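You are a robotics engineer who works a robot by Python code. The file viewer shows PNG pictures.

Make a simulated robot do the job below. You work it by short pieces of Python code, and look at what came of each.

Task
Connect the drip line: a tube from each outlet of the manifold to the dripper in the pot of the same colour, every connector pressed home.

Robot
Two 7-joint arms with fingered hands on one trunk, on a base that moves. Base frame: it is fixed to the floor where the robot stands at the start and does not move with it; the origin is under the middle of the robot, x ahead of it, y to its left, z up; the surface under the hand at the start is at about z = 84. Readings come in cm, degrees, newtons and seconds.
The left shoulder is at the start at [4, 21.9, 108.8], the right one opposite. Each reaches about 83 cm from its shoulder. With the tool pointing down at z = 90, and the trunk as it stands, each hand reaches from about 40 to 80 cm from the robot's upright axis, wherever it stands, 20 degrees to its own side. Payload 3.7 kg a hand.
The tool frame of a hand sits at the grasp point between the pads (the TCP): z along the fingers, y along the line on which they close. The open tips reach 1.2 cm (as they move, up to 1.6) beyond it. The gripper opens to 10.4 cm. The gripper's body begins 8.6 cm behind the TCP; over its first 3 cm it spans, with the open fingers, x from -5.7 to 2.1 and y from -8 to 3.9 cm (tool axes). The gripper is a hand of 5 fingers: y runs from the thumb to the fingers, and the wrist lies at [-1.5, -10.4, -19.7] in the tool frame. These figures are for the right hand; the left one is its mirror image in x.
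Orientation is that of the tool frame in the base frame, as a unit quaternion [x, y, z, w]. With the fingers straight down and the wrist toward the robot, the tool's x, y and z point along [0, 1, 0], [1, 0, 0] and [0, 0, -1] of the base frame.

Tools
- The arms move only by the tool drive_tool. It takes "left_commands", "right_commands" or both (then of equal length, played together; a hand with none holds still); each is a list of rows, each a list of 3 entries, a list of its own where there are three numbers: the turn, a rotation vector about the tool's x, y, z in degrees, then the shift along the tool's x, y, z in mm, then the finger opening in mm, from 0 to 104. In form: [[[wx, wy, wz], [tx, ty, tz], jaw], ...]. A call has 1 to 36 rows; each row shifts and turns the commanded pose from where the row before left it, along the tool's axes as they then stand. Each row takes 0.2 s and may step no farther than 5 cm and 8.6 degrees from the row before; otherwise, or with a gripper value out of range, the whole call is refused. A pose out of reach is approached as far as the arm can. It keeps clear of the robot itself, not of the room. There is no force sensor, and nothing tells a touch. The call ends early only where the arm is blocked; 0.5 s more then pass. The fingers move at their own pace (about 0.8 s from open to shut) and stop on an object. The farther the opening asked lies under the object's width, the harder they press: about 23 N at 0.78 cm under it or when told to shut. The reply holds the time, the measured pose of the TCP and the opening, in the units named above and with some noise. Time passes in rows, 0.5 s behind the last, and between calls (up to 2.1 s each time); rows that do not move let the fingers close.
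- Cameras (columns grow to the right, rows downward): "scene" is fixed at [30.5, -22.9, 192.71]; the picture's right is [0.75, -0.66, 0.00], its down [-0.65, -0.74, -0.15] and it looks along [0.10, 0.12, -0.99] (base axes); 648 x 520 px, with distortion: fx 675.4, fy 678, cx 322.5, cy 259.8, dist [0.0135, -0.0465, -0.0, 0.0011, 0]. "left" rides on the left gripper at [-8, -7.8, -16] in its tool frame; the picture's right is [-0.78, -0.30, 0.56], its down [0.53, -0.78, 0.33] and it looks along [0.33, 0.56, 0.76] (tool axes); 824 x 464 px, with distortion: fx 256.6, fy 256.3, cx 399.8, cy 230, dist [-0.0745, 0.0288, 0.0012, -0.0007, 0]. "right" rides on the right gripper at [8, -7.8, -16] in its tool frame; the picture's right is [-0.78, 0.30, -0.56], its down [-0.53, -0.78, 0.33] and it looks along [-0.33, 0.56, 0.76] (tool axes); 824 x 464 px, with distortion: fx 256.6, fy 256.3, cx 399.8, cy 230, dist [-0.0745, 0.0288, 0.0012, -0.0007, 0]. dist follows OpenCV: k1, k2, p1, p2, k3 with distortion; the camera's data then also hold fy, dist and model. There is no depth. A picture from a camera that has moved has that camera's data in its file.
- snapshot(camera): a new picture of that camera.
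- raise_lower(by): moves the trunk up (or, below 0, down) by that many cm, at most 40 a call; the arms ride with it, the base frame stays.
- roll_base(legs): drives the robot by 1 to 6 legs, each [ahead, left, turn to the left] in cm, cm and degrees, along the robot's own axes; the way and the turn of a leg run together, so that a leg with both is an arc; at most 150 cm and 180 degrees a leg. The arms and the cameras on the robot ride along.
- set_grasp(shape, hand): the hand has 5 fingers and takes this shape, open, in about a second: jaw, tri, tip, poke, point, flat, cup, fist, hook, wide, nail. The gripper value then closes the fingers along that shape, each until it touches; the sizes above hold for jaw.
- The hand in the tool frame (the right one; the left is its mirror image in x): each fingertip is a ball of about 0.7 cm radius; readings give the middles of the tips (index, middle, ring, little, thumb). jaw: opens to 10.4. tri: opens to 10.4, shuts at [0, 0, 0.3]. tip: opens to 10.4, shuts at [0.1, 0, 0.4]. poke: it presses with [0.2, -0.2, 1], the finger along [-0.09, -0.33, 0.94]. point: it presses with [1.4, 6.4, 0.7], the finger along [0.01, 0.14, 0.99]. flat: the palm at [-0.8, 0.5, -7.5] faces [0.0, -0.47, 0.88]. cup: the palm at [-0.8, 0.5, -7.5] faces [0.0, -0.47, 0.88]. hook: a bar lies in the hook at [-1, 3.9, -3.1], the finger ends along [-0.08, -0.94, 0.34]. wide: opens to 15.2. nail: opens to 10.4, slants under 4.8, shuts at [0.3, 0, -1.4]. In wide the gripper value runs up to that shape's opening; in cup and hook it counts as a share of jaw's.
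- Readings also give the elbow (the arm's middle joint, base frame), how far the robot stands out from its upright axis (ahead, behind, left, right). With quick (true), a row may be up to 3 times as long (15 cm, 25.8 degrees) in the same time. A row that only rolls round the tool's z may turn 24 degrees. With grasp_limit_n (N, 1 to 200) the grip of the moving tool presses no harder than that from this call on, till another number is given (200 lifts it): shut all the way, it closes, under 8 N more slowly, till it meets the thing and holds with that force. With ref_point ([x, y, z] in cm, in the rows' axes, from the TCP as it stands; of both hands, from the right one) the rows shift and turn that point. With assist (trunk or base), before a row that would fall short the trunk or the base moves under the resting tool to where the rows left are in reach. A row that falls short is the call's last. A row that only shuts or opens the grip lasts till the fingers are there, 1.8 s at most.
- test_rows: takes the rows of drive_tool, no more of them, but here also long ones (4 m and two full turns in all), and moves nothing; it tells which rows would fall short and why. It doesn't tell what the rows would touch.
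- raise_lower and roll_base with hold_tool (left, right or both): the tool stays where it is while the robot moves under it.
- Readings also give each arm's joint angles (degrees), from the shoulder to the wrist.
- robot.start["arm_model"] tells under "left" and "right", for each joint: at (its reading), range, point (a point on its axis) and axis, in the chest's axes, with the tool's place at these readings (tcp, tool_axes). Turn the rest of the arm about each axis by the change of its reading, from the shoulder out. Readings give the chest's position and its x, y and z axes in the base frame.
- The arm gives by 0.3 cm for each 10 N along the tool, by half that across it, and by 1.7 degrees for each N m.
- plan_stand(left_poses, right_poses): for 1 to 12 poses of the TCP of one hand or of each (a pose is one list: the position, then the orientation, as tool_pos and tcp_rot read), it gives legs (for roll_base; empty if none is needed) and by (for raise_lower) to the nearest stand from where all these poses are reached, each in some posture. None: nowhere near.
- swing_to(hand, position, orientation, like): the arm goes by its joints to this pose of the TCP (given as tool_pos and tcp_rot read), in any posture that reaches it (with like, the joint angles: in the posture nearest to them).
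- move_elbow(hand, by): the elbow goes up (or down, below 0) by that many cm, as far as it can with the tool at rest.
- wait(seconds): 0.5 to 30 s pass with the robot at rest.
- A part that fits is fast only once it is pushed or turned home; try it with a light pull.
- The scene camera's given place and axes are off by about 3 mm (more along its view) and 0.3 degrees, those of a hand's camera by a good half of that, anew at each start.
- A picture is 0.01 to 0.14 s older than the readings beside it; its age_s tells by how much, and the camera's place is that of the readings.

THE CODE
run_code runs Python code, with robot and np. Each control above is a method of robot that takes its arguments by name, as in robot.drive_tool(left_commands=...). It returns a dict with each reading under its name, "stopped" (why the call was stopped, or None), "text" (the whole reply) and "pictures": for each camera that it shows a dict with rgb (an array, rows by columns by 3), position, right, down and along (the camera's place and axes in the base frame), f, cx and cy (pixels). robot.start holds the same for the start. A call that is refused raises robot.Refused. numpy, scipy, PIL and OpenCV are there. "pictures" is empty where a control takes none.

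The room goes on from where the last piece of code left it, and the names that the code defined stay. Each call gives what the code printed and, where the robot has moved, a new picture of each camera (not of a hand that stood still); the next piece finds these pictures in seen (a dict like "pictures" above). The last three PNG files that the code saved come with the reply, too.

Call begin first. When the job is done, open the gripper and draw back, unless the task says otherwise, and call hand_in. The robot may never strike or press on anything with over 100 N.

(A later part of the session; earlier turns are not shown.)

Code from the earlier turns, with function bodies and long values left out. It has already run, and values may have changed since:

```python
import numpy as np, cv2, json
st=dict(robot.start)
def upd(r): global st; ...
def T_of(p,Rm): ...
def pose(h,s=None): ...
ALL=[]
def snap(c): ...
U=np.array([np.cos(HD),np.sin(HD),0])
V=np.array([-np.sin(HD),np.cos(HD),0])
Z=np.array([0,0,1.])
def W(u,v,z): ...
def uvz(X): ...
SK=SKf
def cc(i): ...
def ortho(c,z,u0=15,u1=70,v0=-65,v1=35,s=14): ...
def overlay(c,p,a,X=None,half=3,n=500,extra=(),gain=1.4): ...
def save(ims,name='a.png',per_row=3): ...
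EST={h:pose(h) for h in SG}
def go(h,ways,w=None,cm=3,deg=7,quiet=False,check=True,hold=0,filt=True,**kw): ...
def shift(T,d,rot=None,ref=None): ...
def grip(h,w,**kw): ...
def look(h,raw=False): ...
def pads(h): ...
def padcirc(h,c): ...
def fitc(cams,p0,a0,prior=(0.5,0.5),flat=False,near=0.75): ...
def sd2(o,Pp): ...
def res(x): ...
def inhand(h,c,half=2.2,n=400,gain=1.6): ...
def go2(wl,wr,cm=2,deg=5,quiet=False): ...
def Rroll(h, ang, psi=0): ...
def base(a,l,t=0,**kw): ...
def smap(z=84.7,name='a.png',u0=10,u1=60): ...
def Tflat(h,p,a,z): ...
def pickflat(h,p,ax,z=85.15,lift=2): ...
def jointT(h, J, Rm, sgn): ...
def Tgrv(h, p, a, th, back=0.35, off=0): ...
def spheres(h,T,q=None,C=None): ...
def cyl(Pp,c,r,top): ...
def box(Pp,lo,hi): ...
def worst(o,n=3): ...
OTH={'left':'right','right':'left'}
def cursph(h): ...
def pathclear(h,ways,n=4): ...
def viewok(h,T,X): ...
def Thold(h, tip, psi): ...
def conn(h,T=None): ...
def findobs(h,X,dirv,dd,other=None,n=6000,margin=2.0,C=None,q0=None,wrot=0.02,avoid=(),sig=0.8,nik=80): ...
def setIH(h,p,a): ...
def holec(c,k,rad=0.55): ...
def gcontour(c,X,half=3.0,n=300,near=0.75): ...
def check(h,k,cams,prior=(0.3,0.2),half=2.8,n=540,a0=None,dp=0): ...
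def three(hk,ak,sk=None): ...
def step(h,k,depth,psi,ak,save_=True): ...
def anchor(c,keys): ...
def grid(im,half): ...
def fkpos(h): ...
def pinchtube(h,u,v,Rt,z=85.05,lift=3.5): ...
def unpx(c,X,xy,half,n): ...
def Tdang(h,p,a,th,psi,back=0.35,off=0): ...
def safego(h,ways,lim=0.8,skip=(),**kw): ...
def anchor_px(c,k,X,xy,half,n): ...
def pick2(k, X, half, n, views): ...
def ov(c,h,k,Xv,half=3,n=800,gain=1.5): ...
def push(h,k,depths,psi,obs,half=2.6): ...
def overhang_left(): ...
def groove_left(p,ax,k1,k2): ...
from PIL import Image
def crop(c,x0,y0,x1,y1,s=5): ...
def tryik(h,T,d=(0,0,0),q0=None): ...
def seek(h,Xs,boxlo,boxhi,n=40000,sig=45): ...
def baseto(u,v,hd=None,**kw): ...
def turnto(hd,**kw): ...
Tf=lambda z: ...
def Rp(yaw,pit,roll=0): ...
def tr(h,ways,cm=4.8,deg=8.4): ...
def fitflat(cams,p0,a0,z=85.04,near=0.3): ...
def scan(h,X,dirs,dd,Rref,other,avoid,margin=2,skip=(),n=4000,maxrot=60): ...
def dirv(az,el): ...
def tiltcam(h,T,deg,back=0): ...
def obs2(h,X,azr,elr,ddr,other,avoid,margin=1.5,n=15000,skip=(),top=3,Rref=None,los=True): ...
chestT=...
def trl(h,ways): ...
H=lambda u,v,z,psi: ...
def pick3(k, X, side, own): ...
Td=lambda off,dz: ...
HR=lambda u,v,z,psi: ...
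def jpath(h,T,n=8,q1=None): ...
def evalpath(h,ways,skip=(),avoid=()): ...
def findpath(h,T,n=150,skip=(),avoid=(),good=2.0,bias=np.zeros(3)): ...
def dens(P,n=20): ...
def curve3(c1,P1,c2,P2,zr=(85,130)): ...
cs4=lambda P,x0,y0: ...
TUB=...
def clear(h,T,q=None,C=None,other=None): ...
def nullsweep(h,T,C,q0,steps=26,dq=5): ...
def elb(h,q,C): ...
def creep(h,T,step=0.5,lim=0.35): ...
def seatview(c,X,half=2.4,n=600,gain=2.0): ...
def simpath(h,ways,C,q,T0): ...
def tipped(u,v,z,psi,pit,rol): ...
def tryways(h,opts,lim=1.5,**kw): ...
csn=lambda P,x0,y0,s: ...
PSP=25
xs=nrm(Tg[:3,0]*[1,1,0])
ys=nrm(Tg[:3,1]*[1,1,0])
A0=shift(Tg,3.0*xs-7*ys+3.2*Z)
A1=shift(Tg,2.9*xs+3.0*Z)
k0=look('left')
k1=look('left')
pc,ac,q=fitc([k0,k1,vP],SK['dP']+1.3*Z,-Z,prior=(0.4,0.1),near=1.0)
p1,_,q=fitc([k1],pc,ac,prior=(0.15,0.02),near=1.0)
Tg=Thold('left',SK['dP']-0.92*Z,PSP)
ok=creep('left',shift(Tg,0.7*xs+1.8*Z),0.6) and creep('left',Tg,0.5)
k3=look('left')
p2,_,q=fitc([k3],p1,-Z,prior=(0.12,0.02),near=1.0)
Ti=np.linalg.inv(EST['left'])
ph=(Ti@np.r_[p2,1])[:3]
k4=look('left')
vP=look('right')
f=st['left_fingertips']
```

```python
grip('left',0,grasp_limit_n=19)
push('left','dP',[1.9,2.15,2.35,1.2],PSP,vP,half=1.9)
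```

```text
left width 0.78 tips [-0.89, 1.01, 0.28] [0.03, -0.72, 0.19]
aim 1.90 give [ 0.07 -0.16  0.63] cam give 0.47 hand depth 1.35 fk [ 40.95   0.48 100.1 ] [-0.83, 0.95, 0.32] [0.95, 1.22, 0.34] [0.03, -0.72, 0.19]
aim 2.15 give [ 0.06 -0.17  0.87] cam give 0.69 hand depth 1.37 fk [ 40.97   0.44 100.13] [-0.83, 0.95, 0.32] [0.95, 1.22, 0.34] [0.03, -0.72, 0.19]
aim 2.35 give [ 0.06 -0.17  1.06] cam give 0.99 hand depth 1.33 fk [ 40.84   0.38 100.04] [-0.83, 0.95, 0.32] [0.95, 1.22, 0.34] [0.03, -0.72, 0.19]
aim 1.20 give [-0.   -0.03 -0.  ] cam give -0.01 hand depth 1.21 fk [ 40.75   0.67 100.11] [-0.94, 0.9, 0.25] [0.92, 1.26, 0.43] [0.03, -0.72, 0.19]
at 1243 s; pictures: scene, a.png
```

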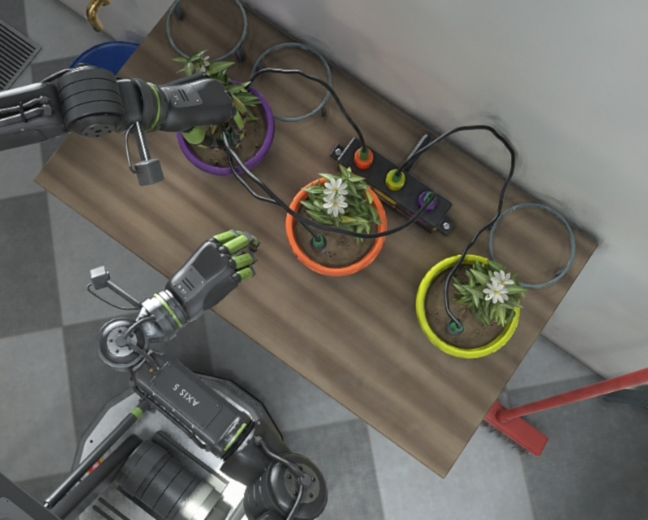

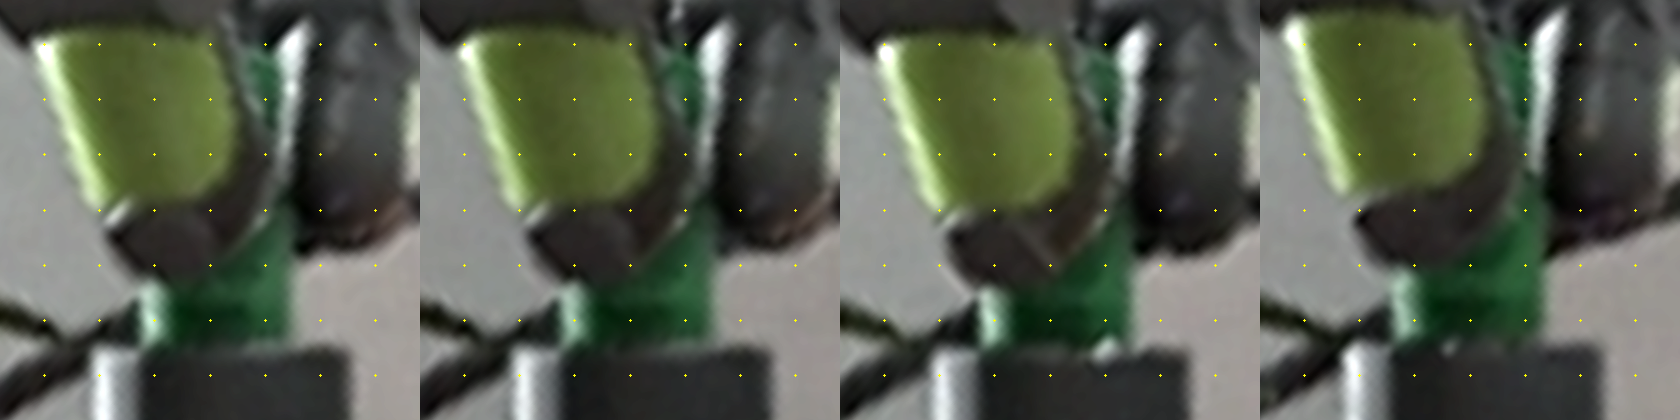

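```python
grip('left',26,grasp_limit_n=200)
k4=look('left');vP=look('right');s_=look('scene')
pc,ac,q=fitc([k4,vP],p2,-Z,prior=(0.3,0.3),near=1.0);print(uvz(pc),uvz(ac),q)
Ti=np.linalg.inv(EST['left']);p4,a4,q=fitc([k4],pc,ac,prior=(0.12,0.05),near=1.0);print(uvz(p4),uvz(a4),(Ti@np.r_[p4,1])[:3],q)
save([overlay(k4,p4,a4,half=2.6,n=600,gain=1.9),seatview(vP,SK['dP']+1.0*Z,half=2.4,n=600),overlay(s_,None,None,X=SK['dP']+1.2*Z,half=2.6,n=600,gain=1.9)],per_row=3)
```

```text
left width 2.8 tips [-0.94, 2.08, 0.36] [-0.07, -2.07, 0.34]
[41.199  0.38  99.741] [-0.012 -0.046 -0.999] [0.023, 0.059]
[41.193  0.372 99.758] [-0.022 -0.026 -0.999] [0.077 0.275 0.316] [0.018]
el -1.3 d 25.0
at 1245 s; pictures: scene, left, a.png
```

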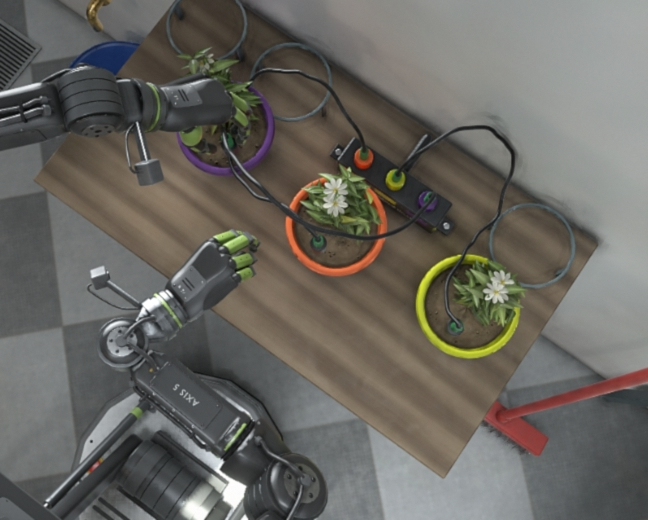

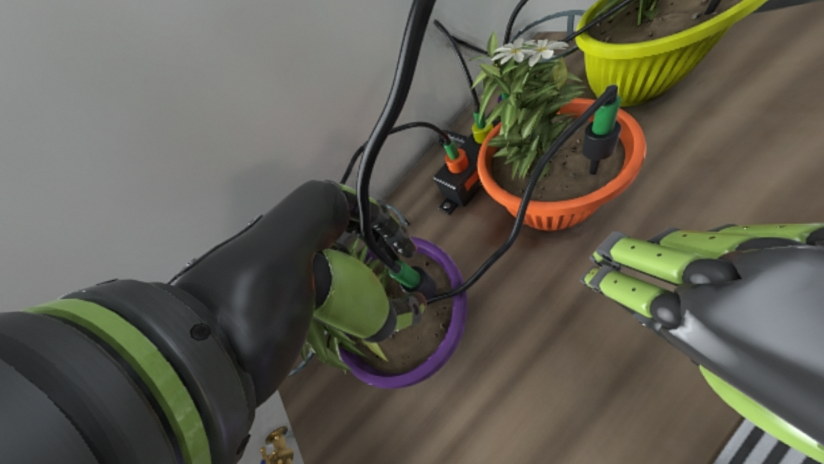

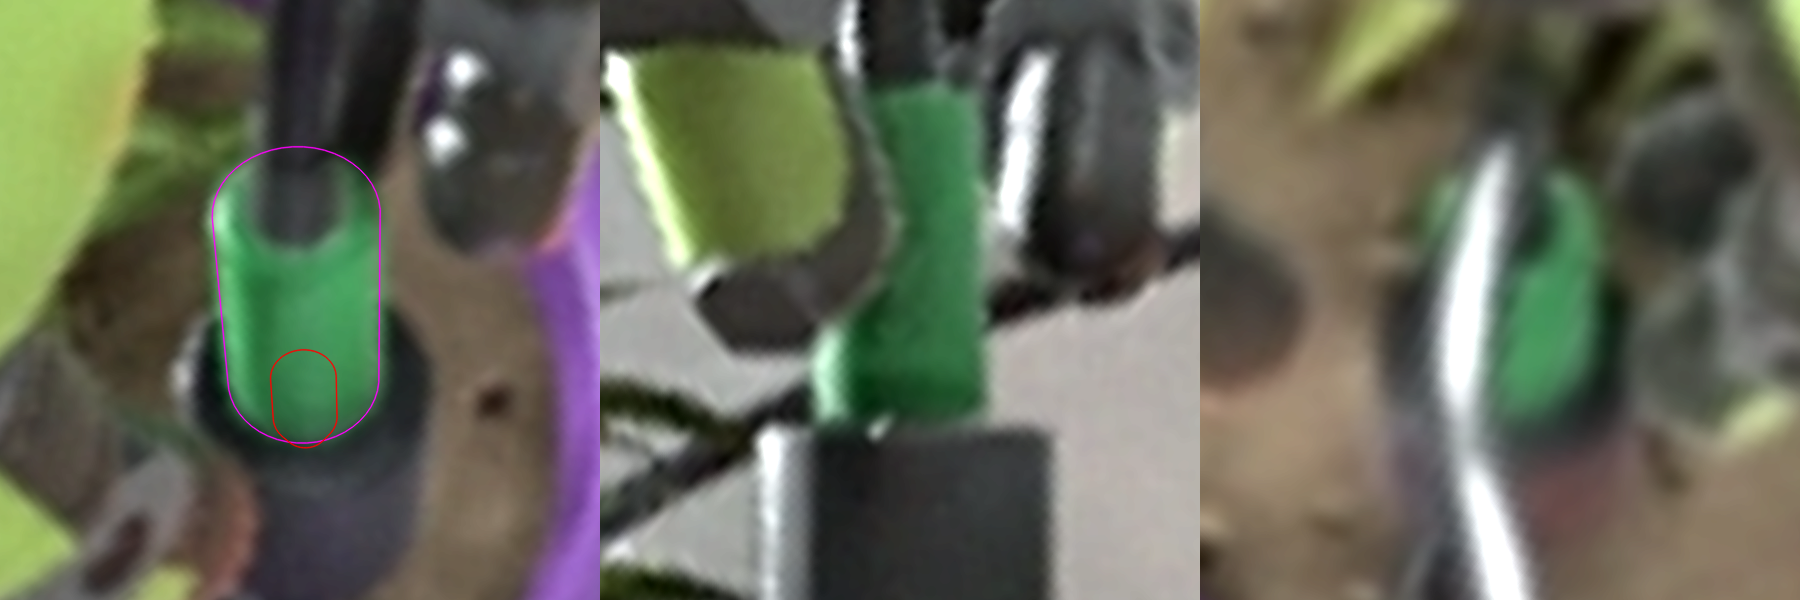

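```python
SKP=SK['dP'].copy()
SK['dP']=SKP-0.08*xs
go('left',Thold('left',SK['dP']-1.05*Z,PSP),cm=0.3,filt=False,quiet=True,check=False)
grip('left',17,grasp_limit_n=10);grip('left',0,grasp_limit_n=10);print(st['left_fingertips'])
grip('left',0,grasp_limit_n=17)
def rock(h,k,d,psi,obs,offs,half=1.9):
    top=[]
    for du,dv in offs:
        T=Thold(h,SK[k]-d*Z+du*U+dv*V,psi);go(h,T,cm=0.2,deg=2,filt=False,quiet=True,check=False)
        c1=snap(OTH[h]);e=uvz(pose(h)[:3,3]-T[:3,3]);f=st[h+'_fingertips'];print((du,dv),'give',e.round(2),f[0],f[1],f[4])
        top.append(grid(overlay(dict(obs,rgb=c1['rgb']),None,None,X=SK[k]+1.2*Z,half=half,n=420,gain=1.7),half))
    save(top,per_row=4)
rock('left','dP',1.95,PSP,vP,[(0,0),(0,-0.15),(-0.17,-0.12),(-0.25,0),(-0.12,0.1),(0.1,0),(0,-0.1),(-0.1,-0.05)])
go('left',Thold('left',SK['dP']-1.1*Z-0.1*U-0.05*V,PSP),cm=0.2,filt=False,quiet=True,check=False)
```

```text
left width 1.55 tips [-0.77, 1.18, 0.29] [-0.05, -1.02, 0.02]
left width 1.41 tips [-0.77, 1.18, 0.29] [-0.06, -1.11, 0.18]
[[-0.77, 1.18, 0.29], [0.82, 1.28, 0.3], [2.54, -0.53, -6.4], [3.69, -0.63, -7.01], [-0.06, -1.11, 0.18]]
left width 1.19 tips [-0.81, 0.98, 0.31] [-0.11, -0.9, 0.24]
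(0, 0) give [ 0.04 -0.05  0.75] [-0.93, 0.89, 0.26] [0.96, 1.15, 0.4] [-0.12, -0.89, 0.07]
(0, -0.15) give [0.05 0.04 0.74] [-0.93, 0.89, 0.26] [0.87, 1.17, 0.26] [-0.12, -0.89, 0.07]
(-0.17, -0.12) give [ 0.13 -0.03  0.7 ] [-0.93, 0.89, 0.26] [0.89, 1.21, 0.4] [-0.12, -0.89, 0.07]
(-0.25, 0) give [ 0.2  -0.13  0.76] [-0.93, 0.89, 0.26] [0.89, 1.21, 0.4] [-0.13, -0.79, 0.11]
(-0.12, 0.1) give [ 0.1  -0.21  0.76] [-0.93, 0.89, 0.26] [0.89, 1.21, 0.4] [-0.07, -0.91, 0.09]
(0.1, 0) give [ 0.08 -0.2   0.67] [-0.83, 0.93, 0.26] [0.89, 1.21, 0.4] [-0.08, -0.87, 0.23]
(0, -0.1) give [ 0.17 -0.11  0.66] [-0.83, 0.93, 0.26] [0.89, 1.21, 0.4] [-0.08, -0.87, 0.23]
(-0.1, -0.05) give [ 0.09 -0.08  0.72] [-0.83, 0.93, 0.26] [0.89, 1.21, 0.4] [-0.08, -0.87, 0.23]
at 1256 s; pictures: scene, left, a.png
```

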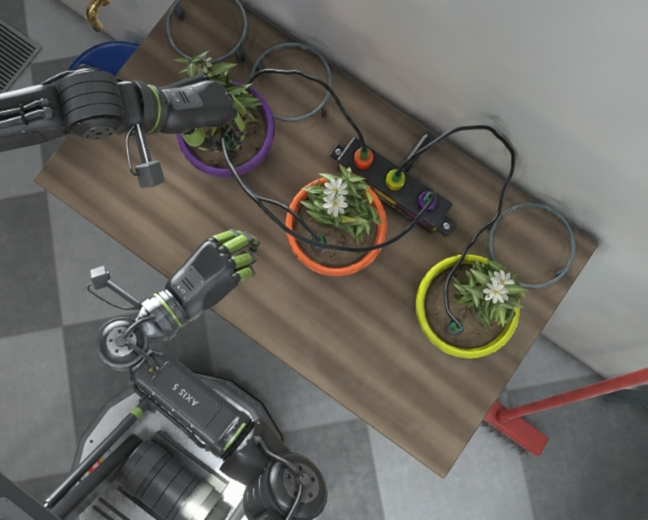

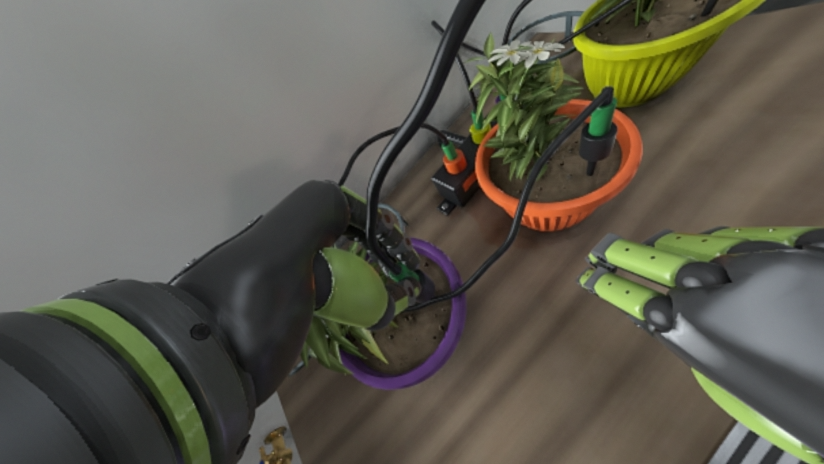

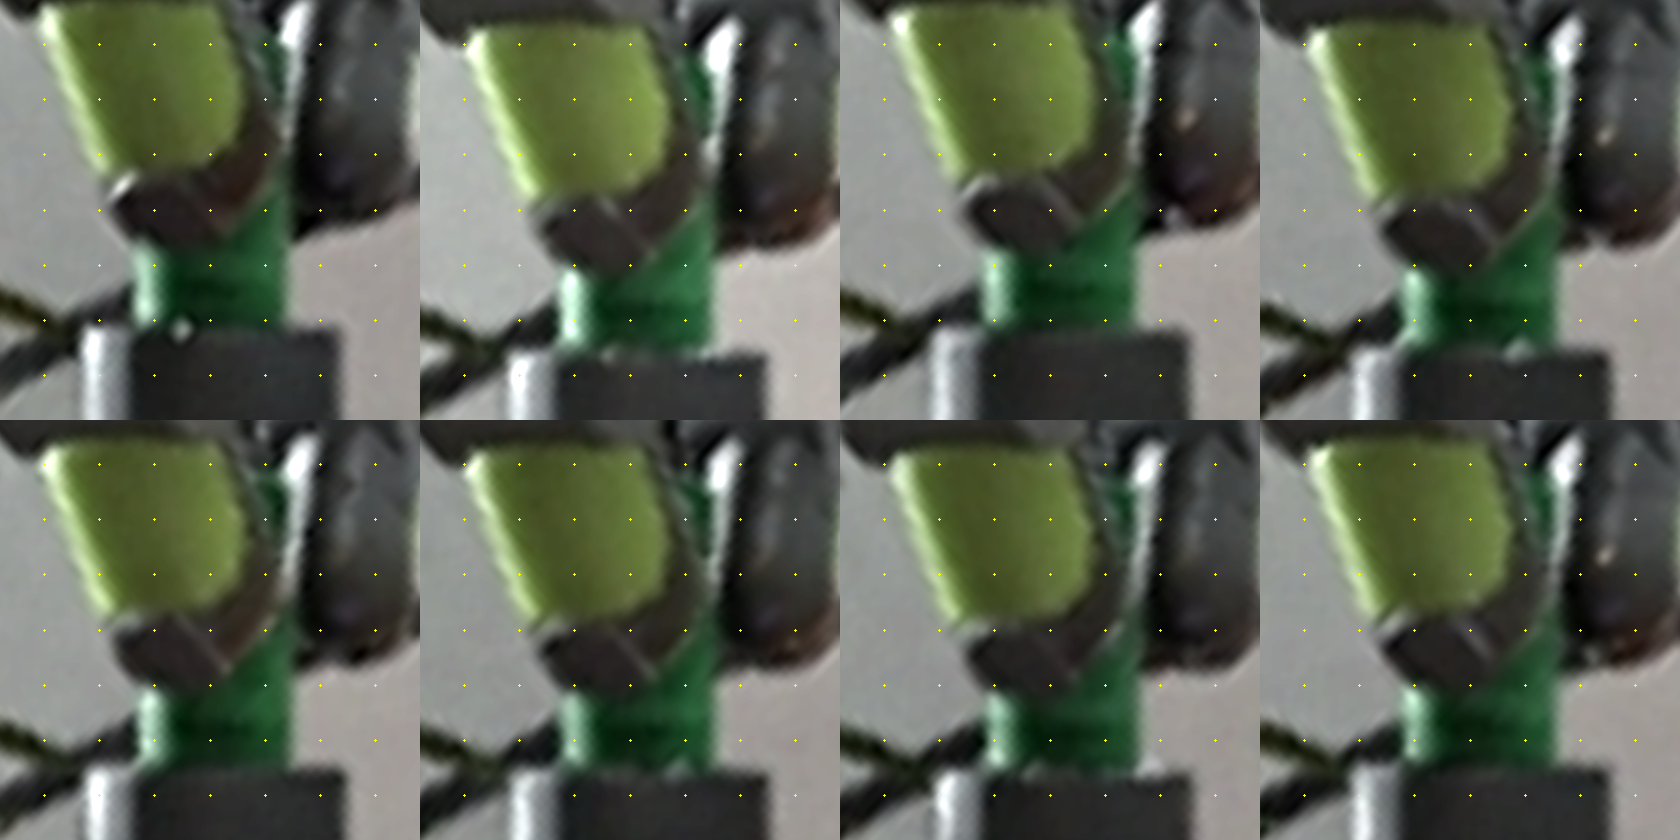

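```python
grip('left',27,grasp_limit_n=200)
T0=EST['left'].copy()
go('left',[shift(T0,0.7*xs+1.8*Z),shift(T0,2.9*xs+3.2*Z),shift(T0,3.0*xs-7*ys+3.6*Z)],cm=0.9)
vP2=look('right');k5=look('left')
save([seatview(vP,SK['dP']+1.0*Z,half=2.4,n=600),seatview(vP2,SK['dP']+1.0*Z,half=2.4,n=600)])
```

```text
left width 2.78 tips [-0.94, 1.97, 0.5] [0.0, -2.08, 0.24]
meas-aim [ 0.042 -0.02  -0.045] left uvz [ 35.773   5.996 103.72 ] w 2.78 q [93.8, 56.8, -94.2, 95.2, 90.3, -47.2, 16.3] elb [  2.408  31.219 123.33 ]
el -1.3 d 25.0
el -1.3 d 25.0
at 1260 s; pictures: scene, left, a.png
```

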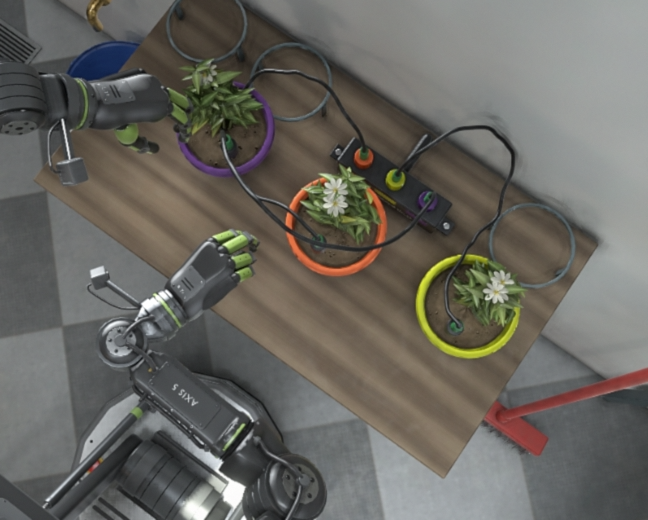

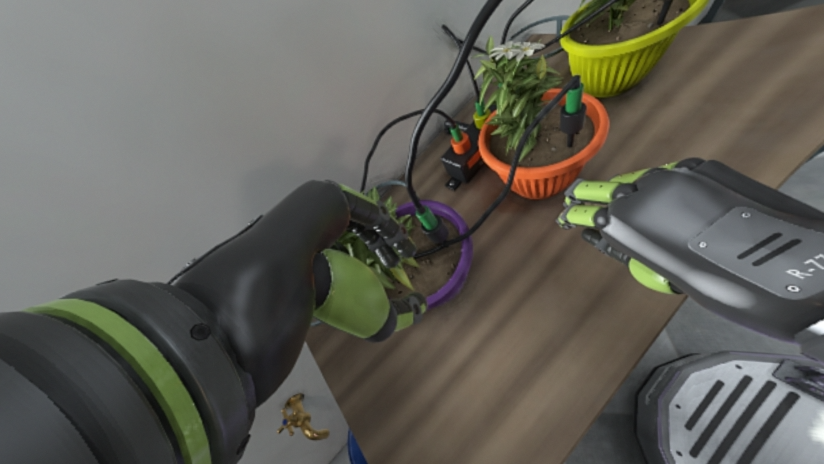

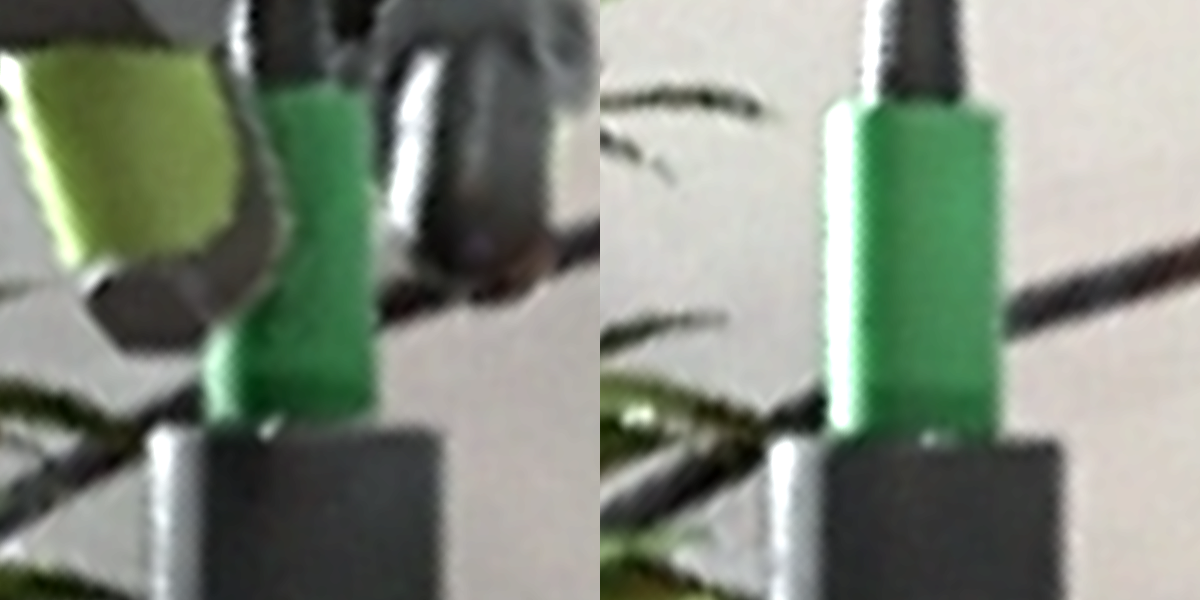

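```python
del TUB['tP2']
safego('left',[H(26,16,108,20)],lim=1.2,w=10)
C0=chestT()
OMo=obs2('left',SK['mO']+0.2*Z,(33,45),(0,5),(20,36),cursph('right'),[],margin=2.5,n=25000,Rref=None,los=False,skip=('arm',))
OMr=obs2('right',SK['mY']+0.2*Z,(-36,-26),(0,5),(20,38),cursph('left'),[],margin=2.5,n=25000,Rref=None,los=False)
```

```text
True [('plP', 3.5), ('tP', 5.4), ('plugdP', 6.6), ('dP', 8.2)] [103.  80. -90. 110.  97. -60.  13.]
meas-aim [-0.103 -0.099  0.145] left uvz [ 25.654  15.924 111.03 ] w 0.89 q [101.1, 80.3, -87.2, 110.5, 96.8, -61.0, 13.4] elb [ -9.261  36.738 123.27 ]
az 39 el 0 d 30 tcp [ 30.8 -14.2 101. ] cam [30.   2.9 91.5] z [ 0.54 -0.57  0.62] y [-0.15 -0.79 -0.59] [677. 108.] [('potP', 3.8), ('potO', 3.8), ('table', 3.9)] [  66.   41. -106.   92. -129.  -39.   46.]
az 41 el 3 d 31 tcp [ 34.3  -8.7 106.8] cam [30.1  4.5 93. ] z [ 0.72 -0.39  0.57] y [-0.33 -0.92 -0.22] [687. 107.] [('potP', 4.0), ('tP', 4.0), ('tO', 5.0)] [  61.   47.  -91.   92. -136.  -43.   80.]
az 35 el 1 d 32 tcp [ 31.7 -13.1 102.8] cam [27.1  2.4 91.7] z [ 0.74 -0.49  0.45] y [-0.36 -0.86 -0.35] [689. 199.] [('tO', 4.0), ('table', 4.0), ('plugdO', 4.9)] [  61.   46.  -94.   98. -135.  -31.   75.]
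517 cands
az -32 el 0 d 30 tcp [ 34.5 -25.  104.8] cam [ 27.8 -37.7  91.5] z [0.81 0.35 0.46] y [-0.33  0.93 -0.14] [114. 189.] [('plO', 3.6), ('table', 3.6), ('plugdO', 4.4)] [  91.   39. -141.   95.  -99.  -67.   70.]
az -34 el 1 d 31 tcp [ 36.1 -27.4 104.7] cam [ 27.1 -39.2  91.9] z [0.85 0.49 0.21] y [-0.53  0.81  0.24] [134. 300.] [('table', 4.0), ('tP', 4.1), ('plO', 4.3)] [  84.   46. -126.   86. -120.  -63.  116.]
az -35 el 1 d 32 tcp [ 34.6 -26.3 104.1] cam [ 26.9 -39.8  92.2] z [0.85 0.43 0.32] y [-0.42  0.9  -0.1 ] [145. 231.] [('table', 4.4), ('plO', 4.4), ('plugdO', 5.3)] [  92.   44. -138.   95. -108.  -59.   85.]
1273 cands
at 1262 s; pictures: scene, left
```

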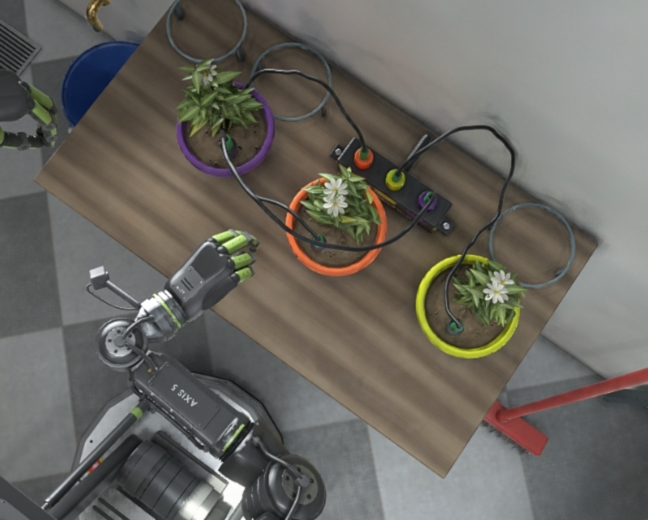

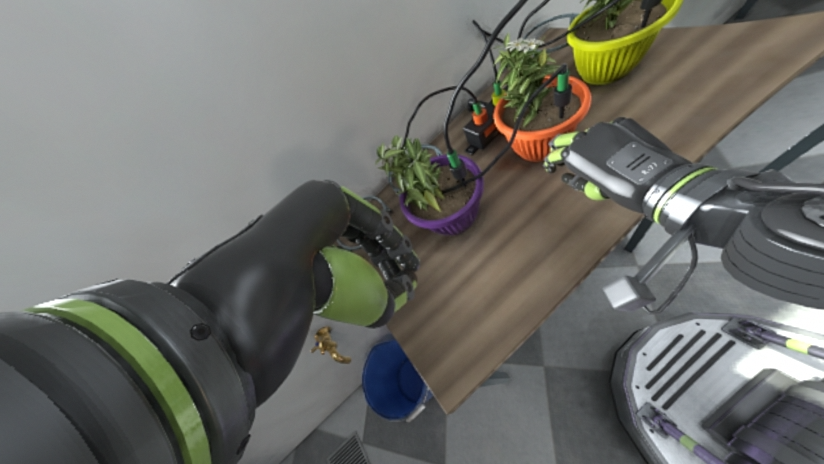

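```python
safego('right',[shift(EST['right'],W(-8,-4,4))],lim=3)
best=None
for T in OMr:
    m,wr=findpath('right',shift(T,W(-10,-2,1)),n=120,good=3.5);print(m)
    if m>=3: best=T;break
if best is not None:
    go('right',wr);safego('right',best,lim=2.5);mR=look('right')
    safego('right',shift(best,W(-10,-2,1)),lim=2.5)
    save([seatview(mR,SK[k]+1.0*Z,half=2.4,n=700) for k in ('mY','mP')]);Image.fromarray(mR['rgb']).save('b.png')
```

```text
True [('potO', 5.0), ('tO', 5.8), ('table', 7.0), ('dO', 8.0)] [  40.    4.  -83.  112.  -40. -114.   68.]
meas-aim [ 0.117 -0.1    0.108] right uvz [ 22.491 -13.692  96.6  ] w 1.09 q [36.2, 3.5, -80.0, 112.8, -44.5, -111.2, 63.8] elb [  2.978 -37.872  96.24 ]
4.348130162625928
meas-aim [-0.056  0.221 -0.   ] right uvz [ 24.437 -26.828 105.78 ] w 1.09 q [73.8, 62.3, -117.6, 117.0, -114.9, -48.8, 62.1] elb [ -0.573 -65.183 115.97 ]
True [('plO', 3.6), ('table', 3.6), ('plugdO', 4.4), ('potY', 4.7)] [  76.   48. -115.   96. -114.  -51.   74.]
meas-aim [ 0.028 -0.114  0.14 ] right uvz [ 34.521 -25.163 104.92 ] w 1.09 q [75.4, 48.8, -114.5, 96.1, -114.5, -50.5, 73.8] elb [  5.346 -60.576 115.42 ]
True [('table', 3.8), ('plO', 5.3), ('plugdO', 5.6), ('tP', 6.0)] [  73.   62. -117.  116. -115.  -49.   63.]
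meas-aim [ 0.149 -0.21  -0.19 ] right uvz [ 24.641 -27.259 105.59 ] w 1.09 q [73.8, 62.1, -118.0, 116.1, -115.4, -49.7, 62.7] elb [ -0.652 -65.38  116.22 ]
el -1.3 d 30.2
el -1.4 d 27.4
at 1271 s; pictures: scene, right, a.png, b.png
```

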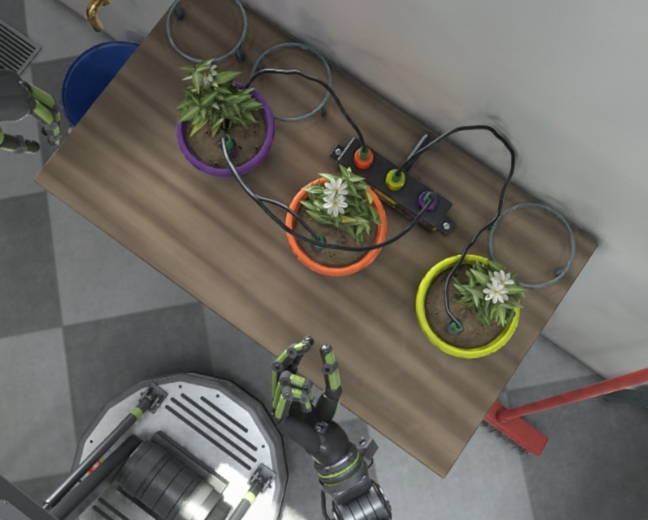

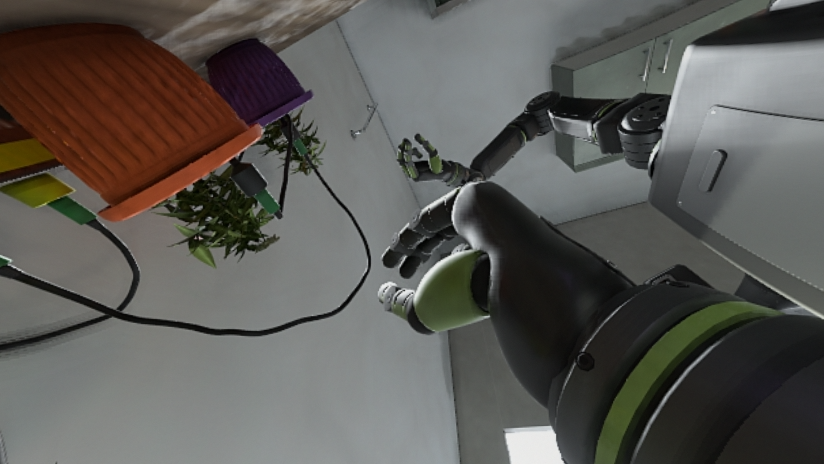

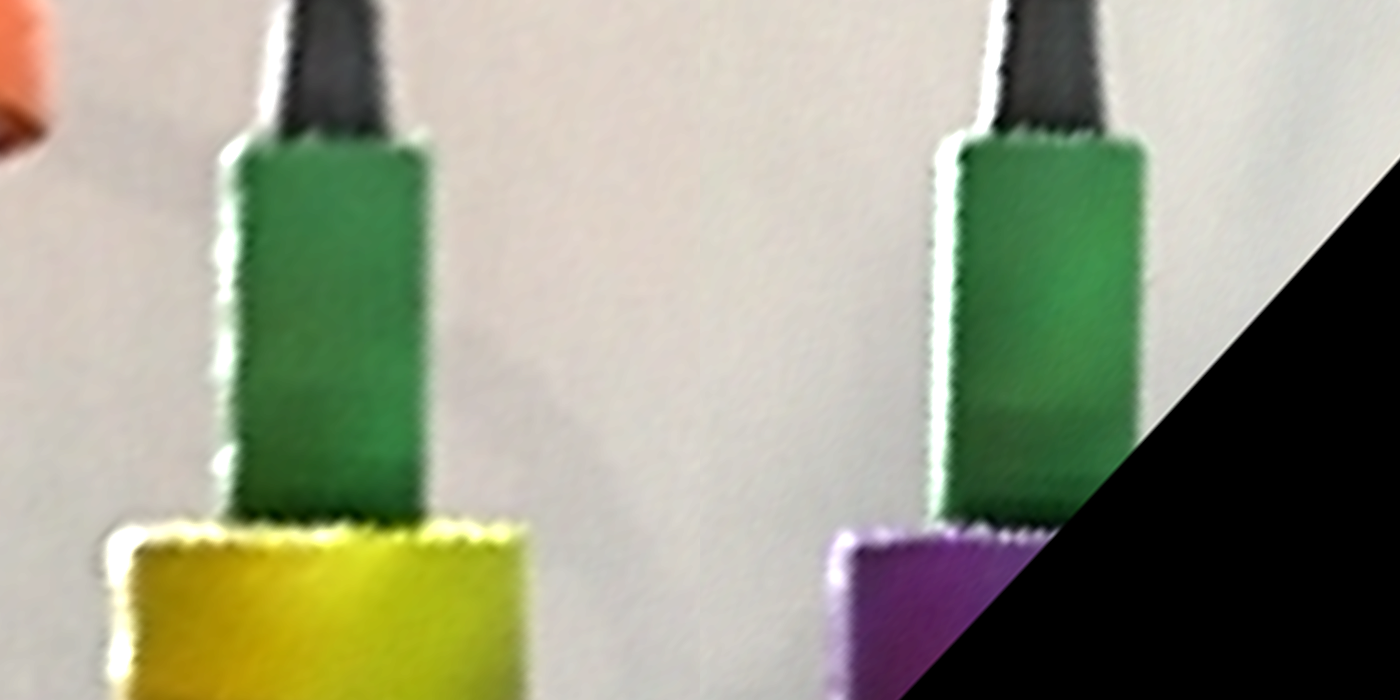

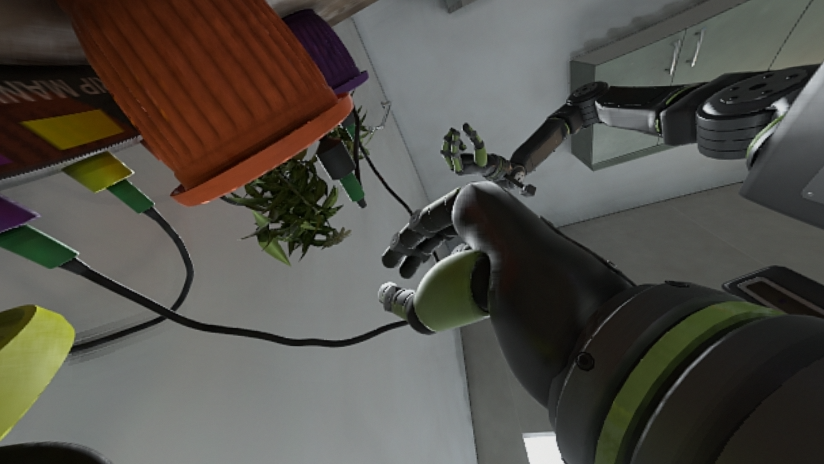

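```python
TRz=T_of(W(16,-46,110),Rroll('right',10,10))
m,wr=findpath('right',TRz,n=150,good=4,bias=W(-3,-2,0));print(m)
if m>=3: go('right',wr)
best=None
for T in OMo:
    m,wl2=findpath('left',shift(T,W(-10,3,1)),n=150,good=3.5,bias=W(-3,0,0));print(m)
    if m>=3: best=T;break
if best is not None:
    go('left',wl2);safego('left',best,lim=2.5);mL=look('left')
    safego('left',shift(best,W(-10,3,1)),lim=2.5)
    save([seatview(mL,SK['mO']+1.0*Z,half=2.4,n=700),seatview(mR,SK['mY']+1.0*Z,half=2.4,n=700)]);Image.fromarray(mL['rgb']).save('b.png')
```

```text
0.5236593011882889
4.497470914792493
meas-aim [ 0.09  -0.028  0.03 ] left uvz [ 20.924 -11.194 102.01 ] w 0.95 q [2.9, 39.1, -30.4, 114.1, -45.1, 31.9, -65.5] elb [-13.405  25.178  96.02 ]
True [('potP', 3.8), ('potO', 3.8), ('table', 3.9), ('tO', 4.4)] [ 21.  28. -36.  93. -47.  37. -64.]
meas-aim [-0.132  0.01   0.15 ] left uvz [ 30.702 -14.156 101.13 ] w 0.95 q [20.5, 28.1, -35.9, 93.1, -46.7, 37.6, -63.5] elb [-4.86  19.973 95.52 ]
True [('table', 4.1), ('potO', 5.5), ('potP', 5.5), ('tO', 6.1)] [  3.  39. -31. 114. -46.  32. -65.]
meas-aim [0.045 0.168 0.06 ] left uvz [ 20.879 -10.998 102.04 ] w 0.95 q [3.2, 39.4, -30.4, 114.0, -45.5, 32.5, -65.0] elb [-13.334  25.346  96.44 ]
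el -1.2 d 29.7
el -1.3 d 30.2
at 1281 s; pictures: scene, left, a.png, b.png
```

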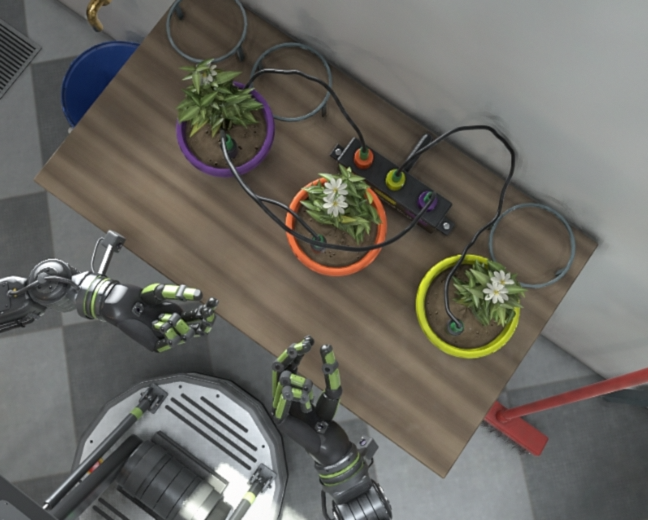

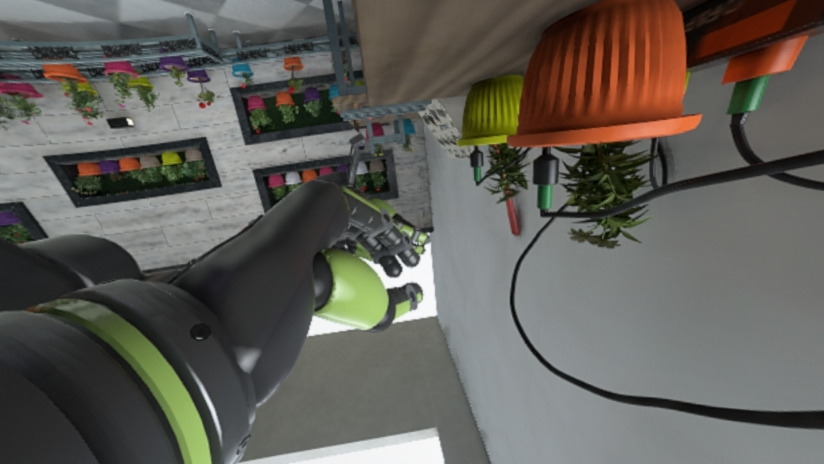

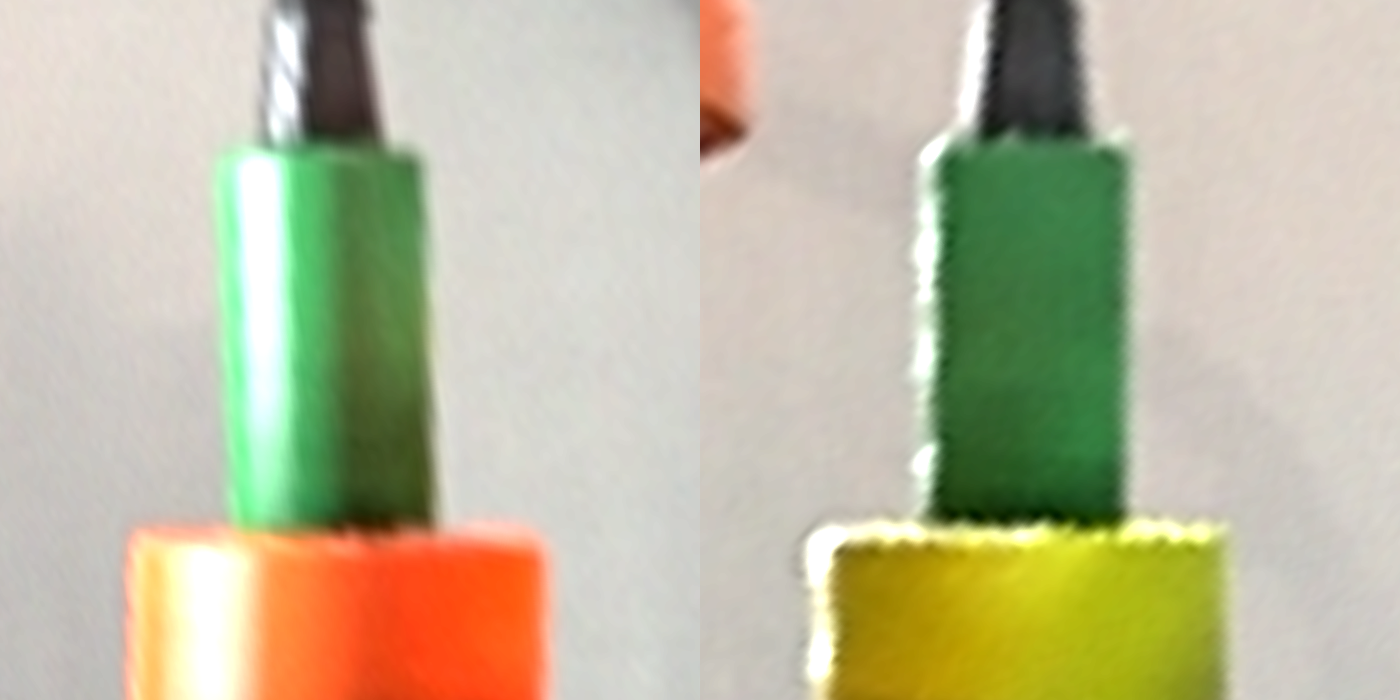

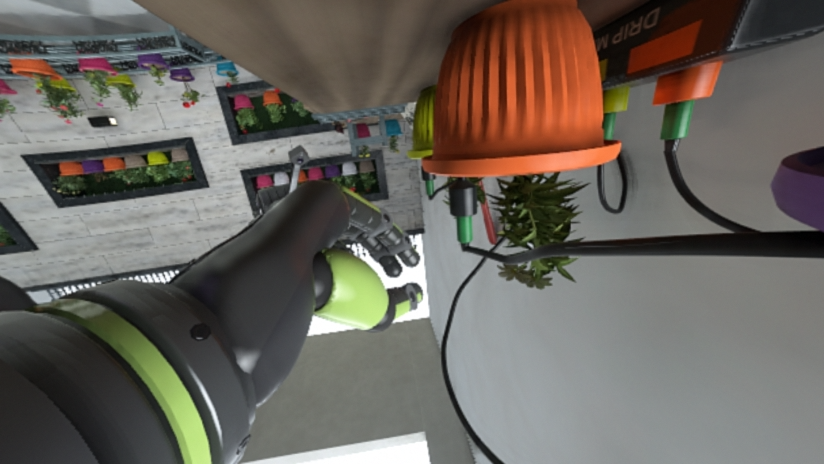

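```python
baseto(-24,-19)
for h,ds in (('right',[(-8,-16,2),(-6,-14,2),(-4,-12,0),(0,-10,0)]),('left',[(-5,18,4),(-3,14,4),(0,12,2)])):
    tryways(h,[[shift(EST[h],W(*d))] for d in ds],lim=4)
grip('left',90,grasp_limit_n=200);grip('right',90,grasp_limit_n=200)
upd(robot.wait(seconds=5))
s_=look('scene');old=cc([c for c in ALL if c['name']=='scene'][0])
print(uvz(EST['left'][:3,3]),uvz(EST['right'][:3,3]),worst(clear('left',EST['left']),3),worst(clear('right',EST['right']),3))
Image.fromarray(np.hstack([cv2.resize(robot.start['pictures']['scene']['rgb'],None,fx=1.4,fy=1.4,interpolation=cv2.INTER_CUBIC),cv2.resize(s_['rgb'],None,fx=1.4,fy=1.4,interpolation=cv2.INTER_CUBIC)])).save('a.png')
Image.fromarray(np.vstack([ortho(old,94.7,u0=28,u1=66,v0=-55,v1=25,s=14),ortho(s_,94.7,u0=28,u1=66,v0=-55,v1=25,s=14)])).save('b.png')
```

```text
chest [-24.213 -19.112 121.42 ] [-19.09, -24.17, 14.2]
(2, 'every row is in reach') (True, [('table', 7.8), ('arm', 12.4), ('tP', 17.8), ('potY', 18.4)], array([  81.,   94., -125.,  116., -146.,  -63.,   93.]))
meas-aim [0.079 0.014 0.   ] right uvz [ 12.731 -46.127 107.66 ] w 1.09 q [77.4, 93.8, -122.1, 116.3, -146.4, -63.3, 92.7] elb [-20.818 -72.57  120.47 ]
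(2, 'every row is in reach') (True, [('table', 6.8), ('potO', 17.5), ('potP', 18.2), ('tO', 18.7)], array([-27.,  56.,   8., 114., -23.,  57., -72.]))
meas-aim [ 0.159  0.096 -0.14 ] left uvz [ 12.062   4.14  105.99 ] w 0.95 q [-26.5, 54.9, 8.7, 114.2, -24.0, 57.1, -70.9] elb [-26.634  29.099 104.2  ]
left width 9.22 tips [-0.89, 5.13, 0.37] [-0.01, -5.4, 0.26]
right width 8.88 tips [0.87, 5.28, 0.38] [0.08, -5.28, 0.21]
[ 12.009   4.108 106.036] [ 12.704 -46.132 107.66 ] [('table', 12.1), ('potP', 25.0), ('tP', 25.2)] [('table', 15.4), ('bench2', 20.5), ('potY', 24.4)]
at 1295 s; pictures: scene, right, left, a.png, b.png
```

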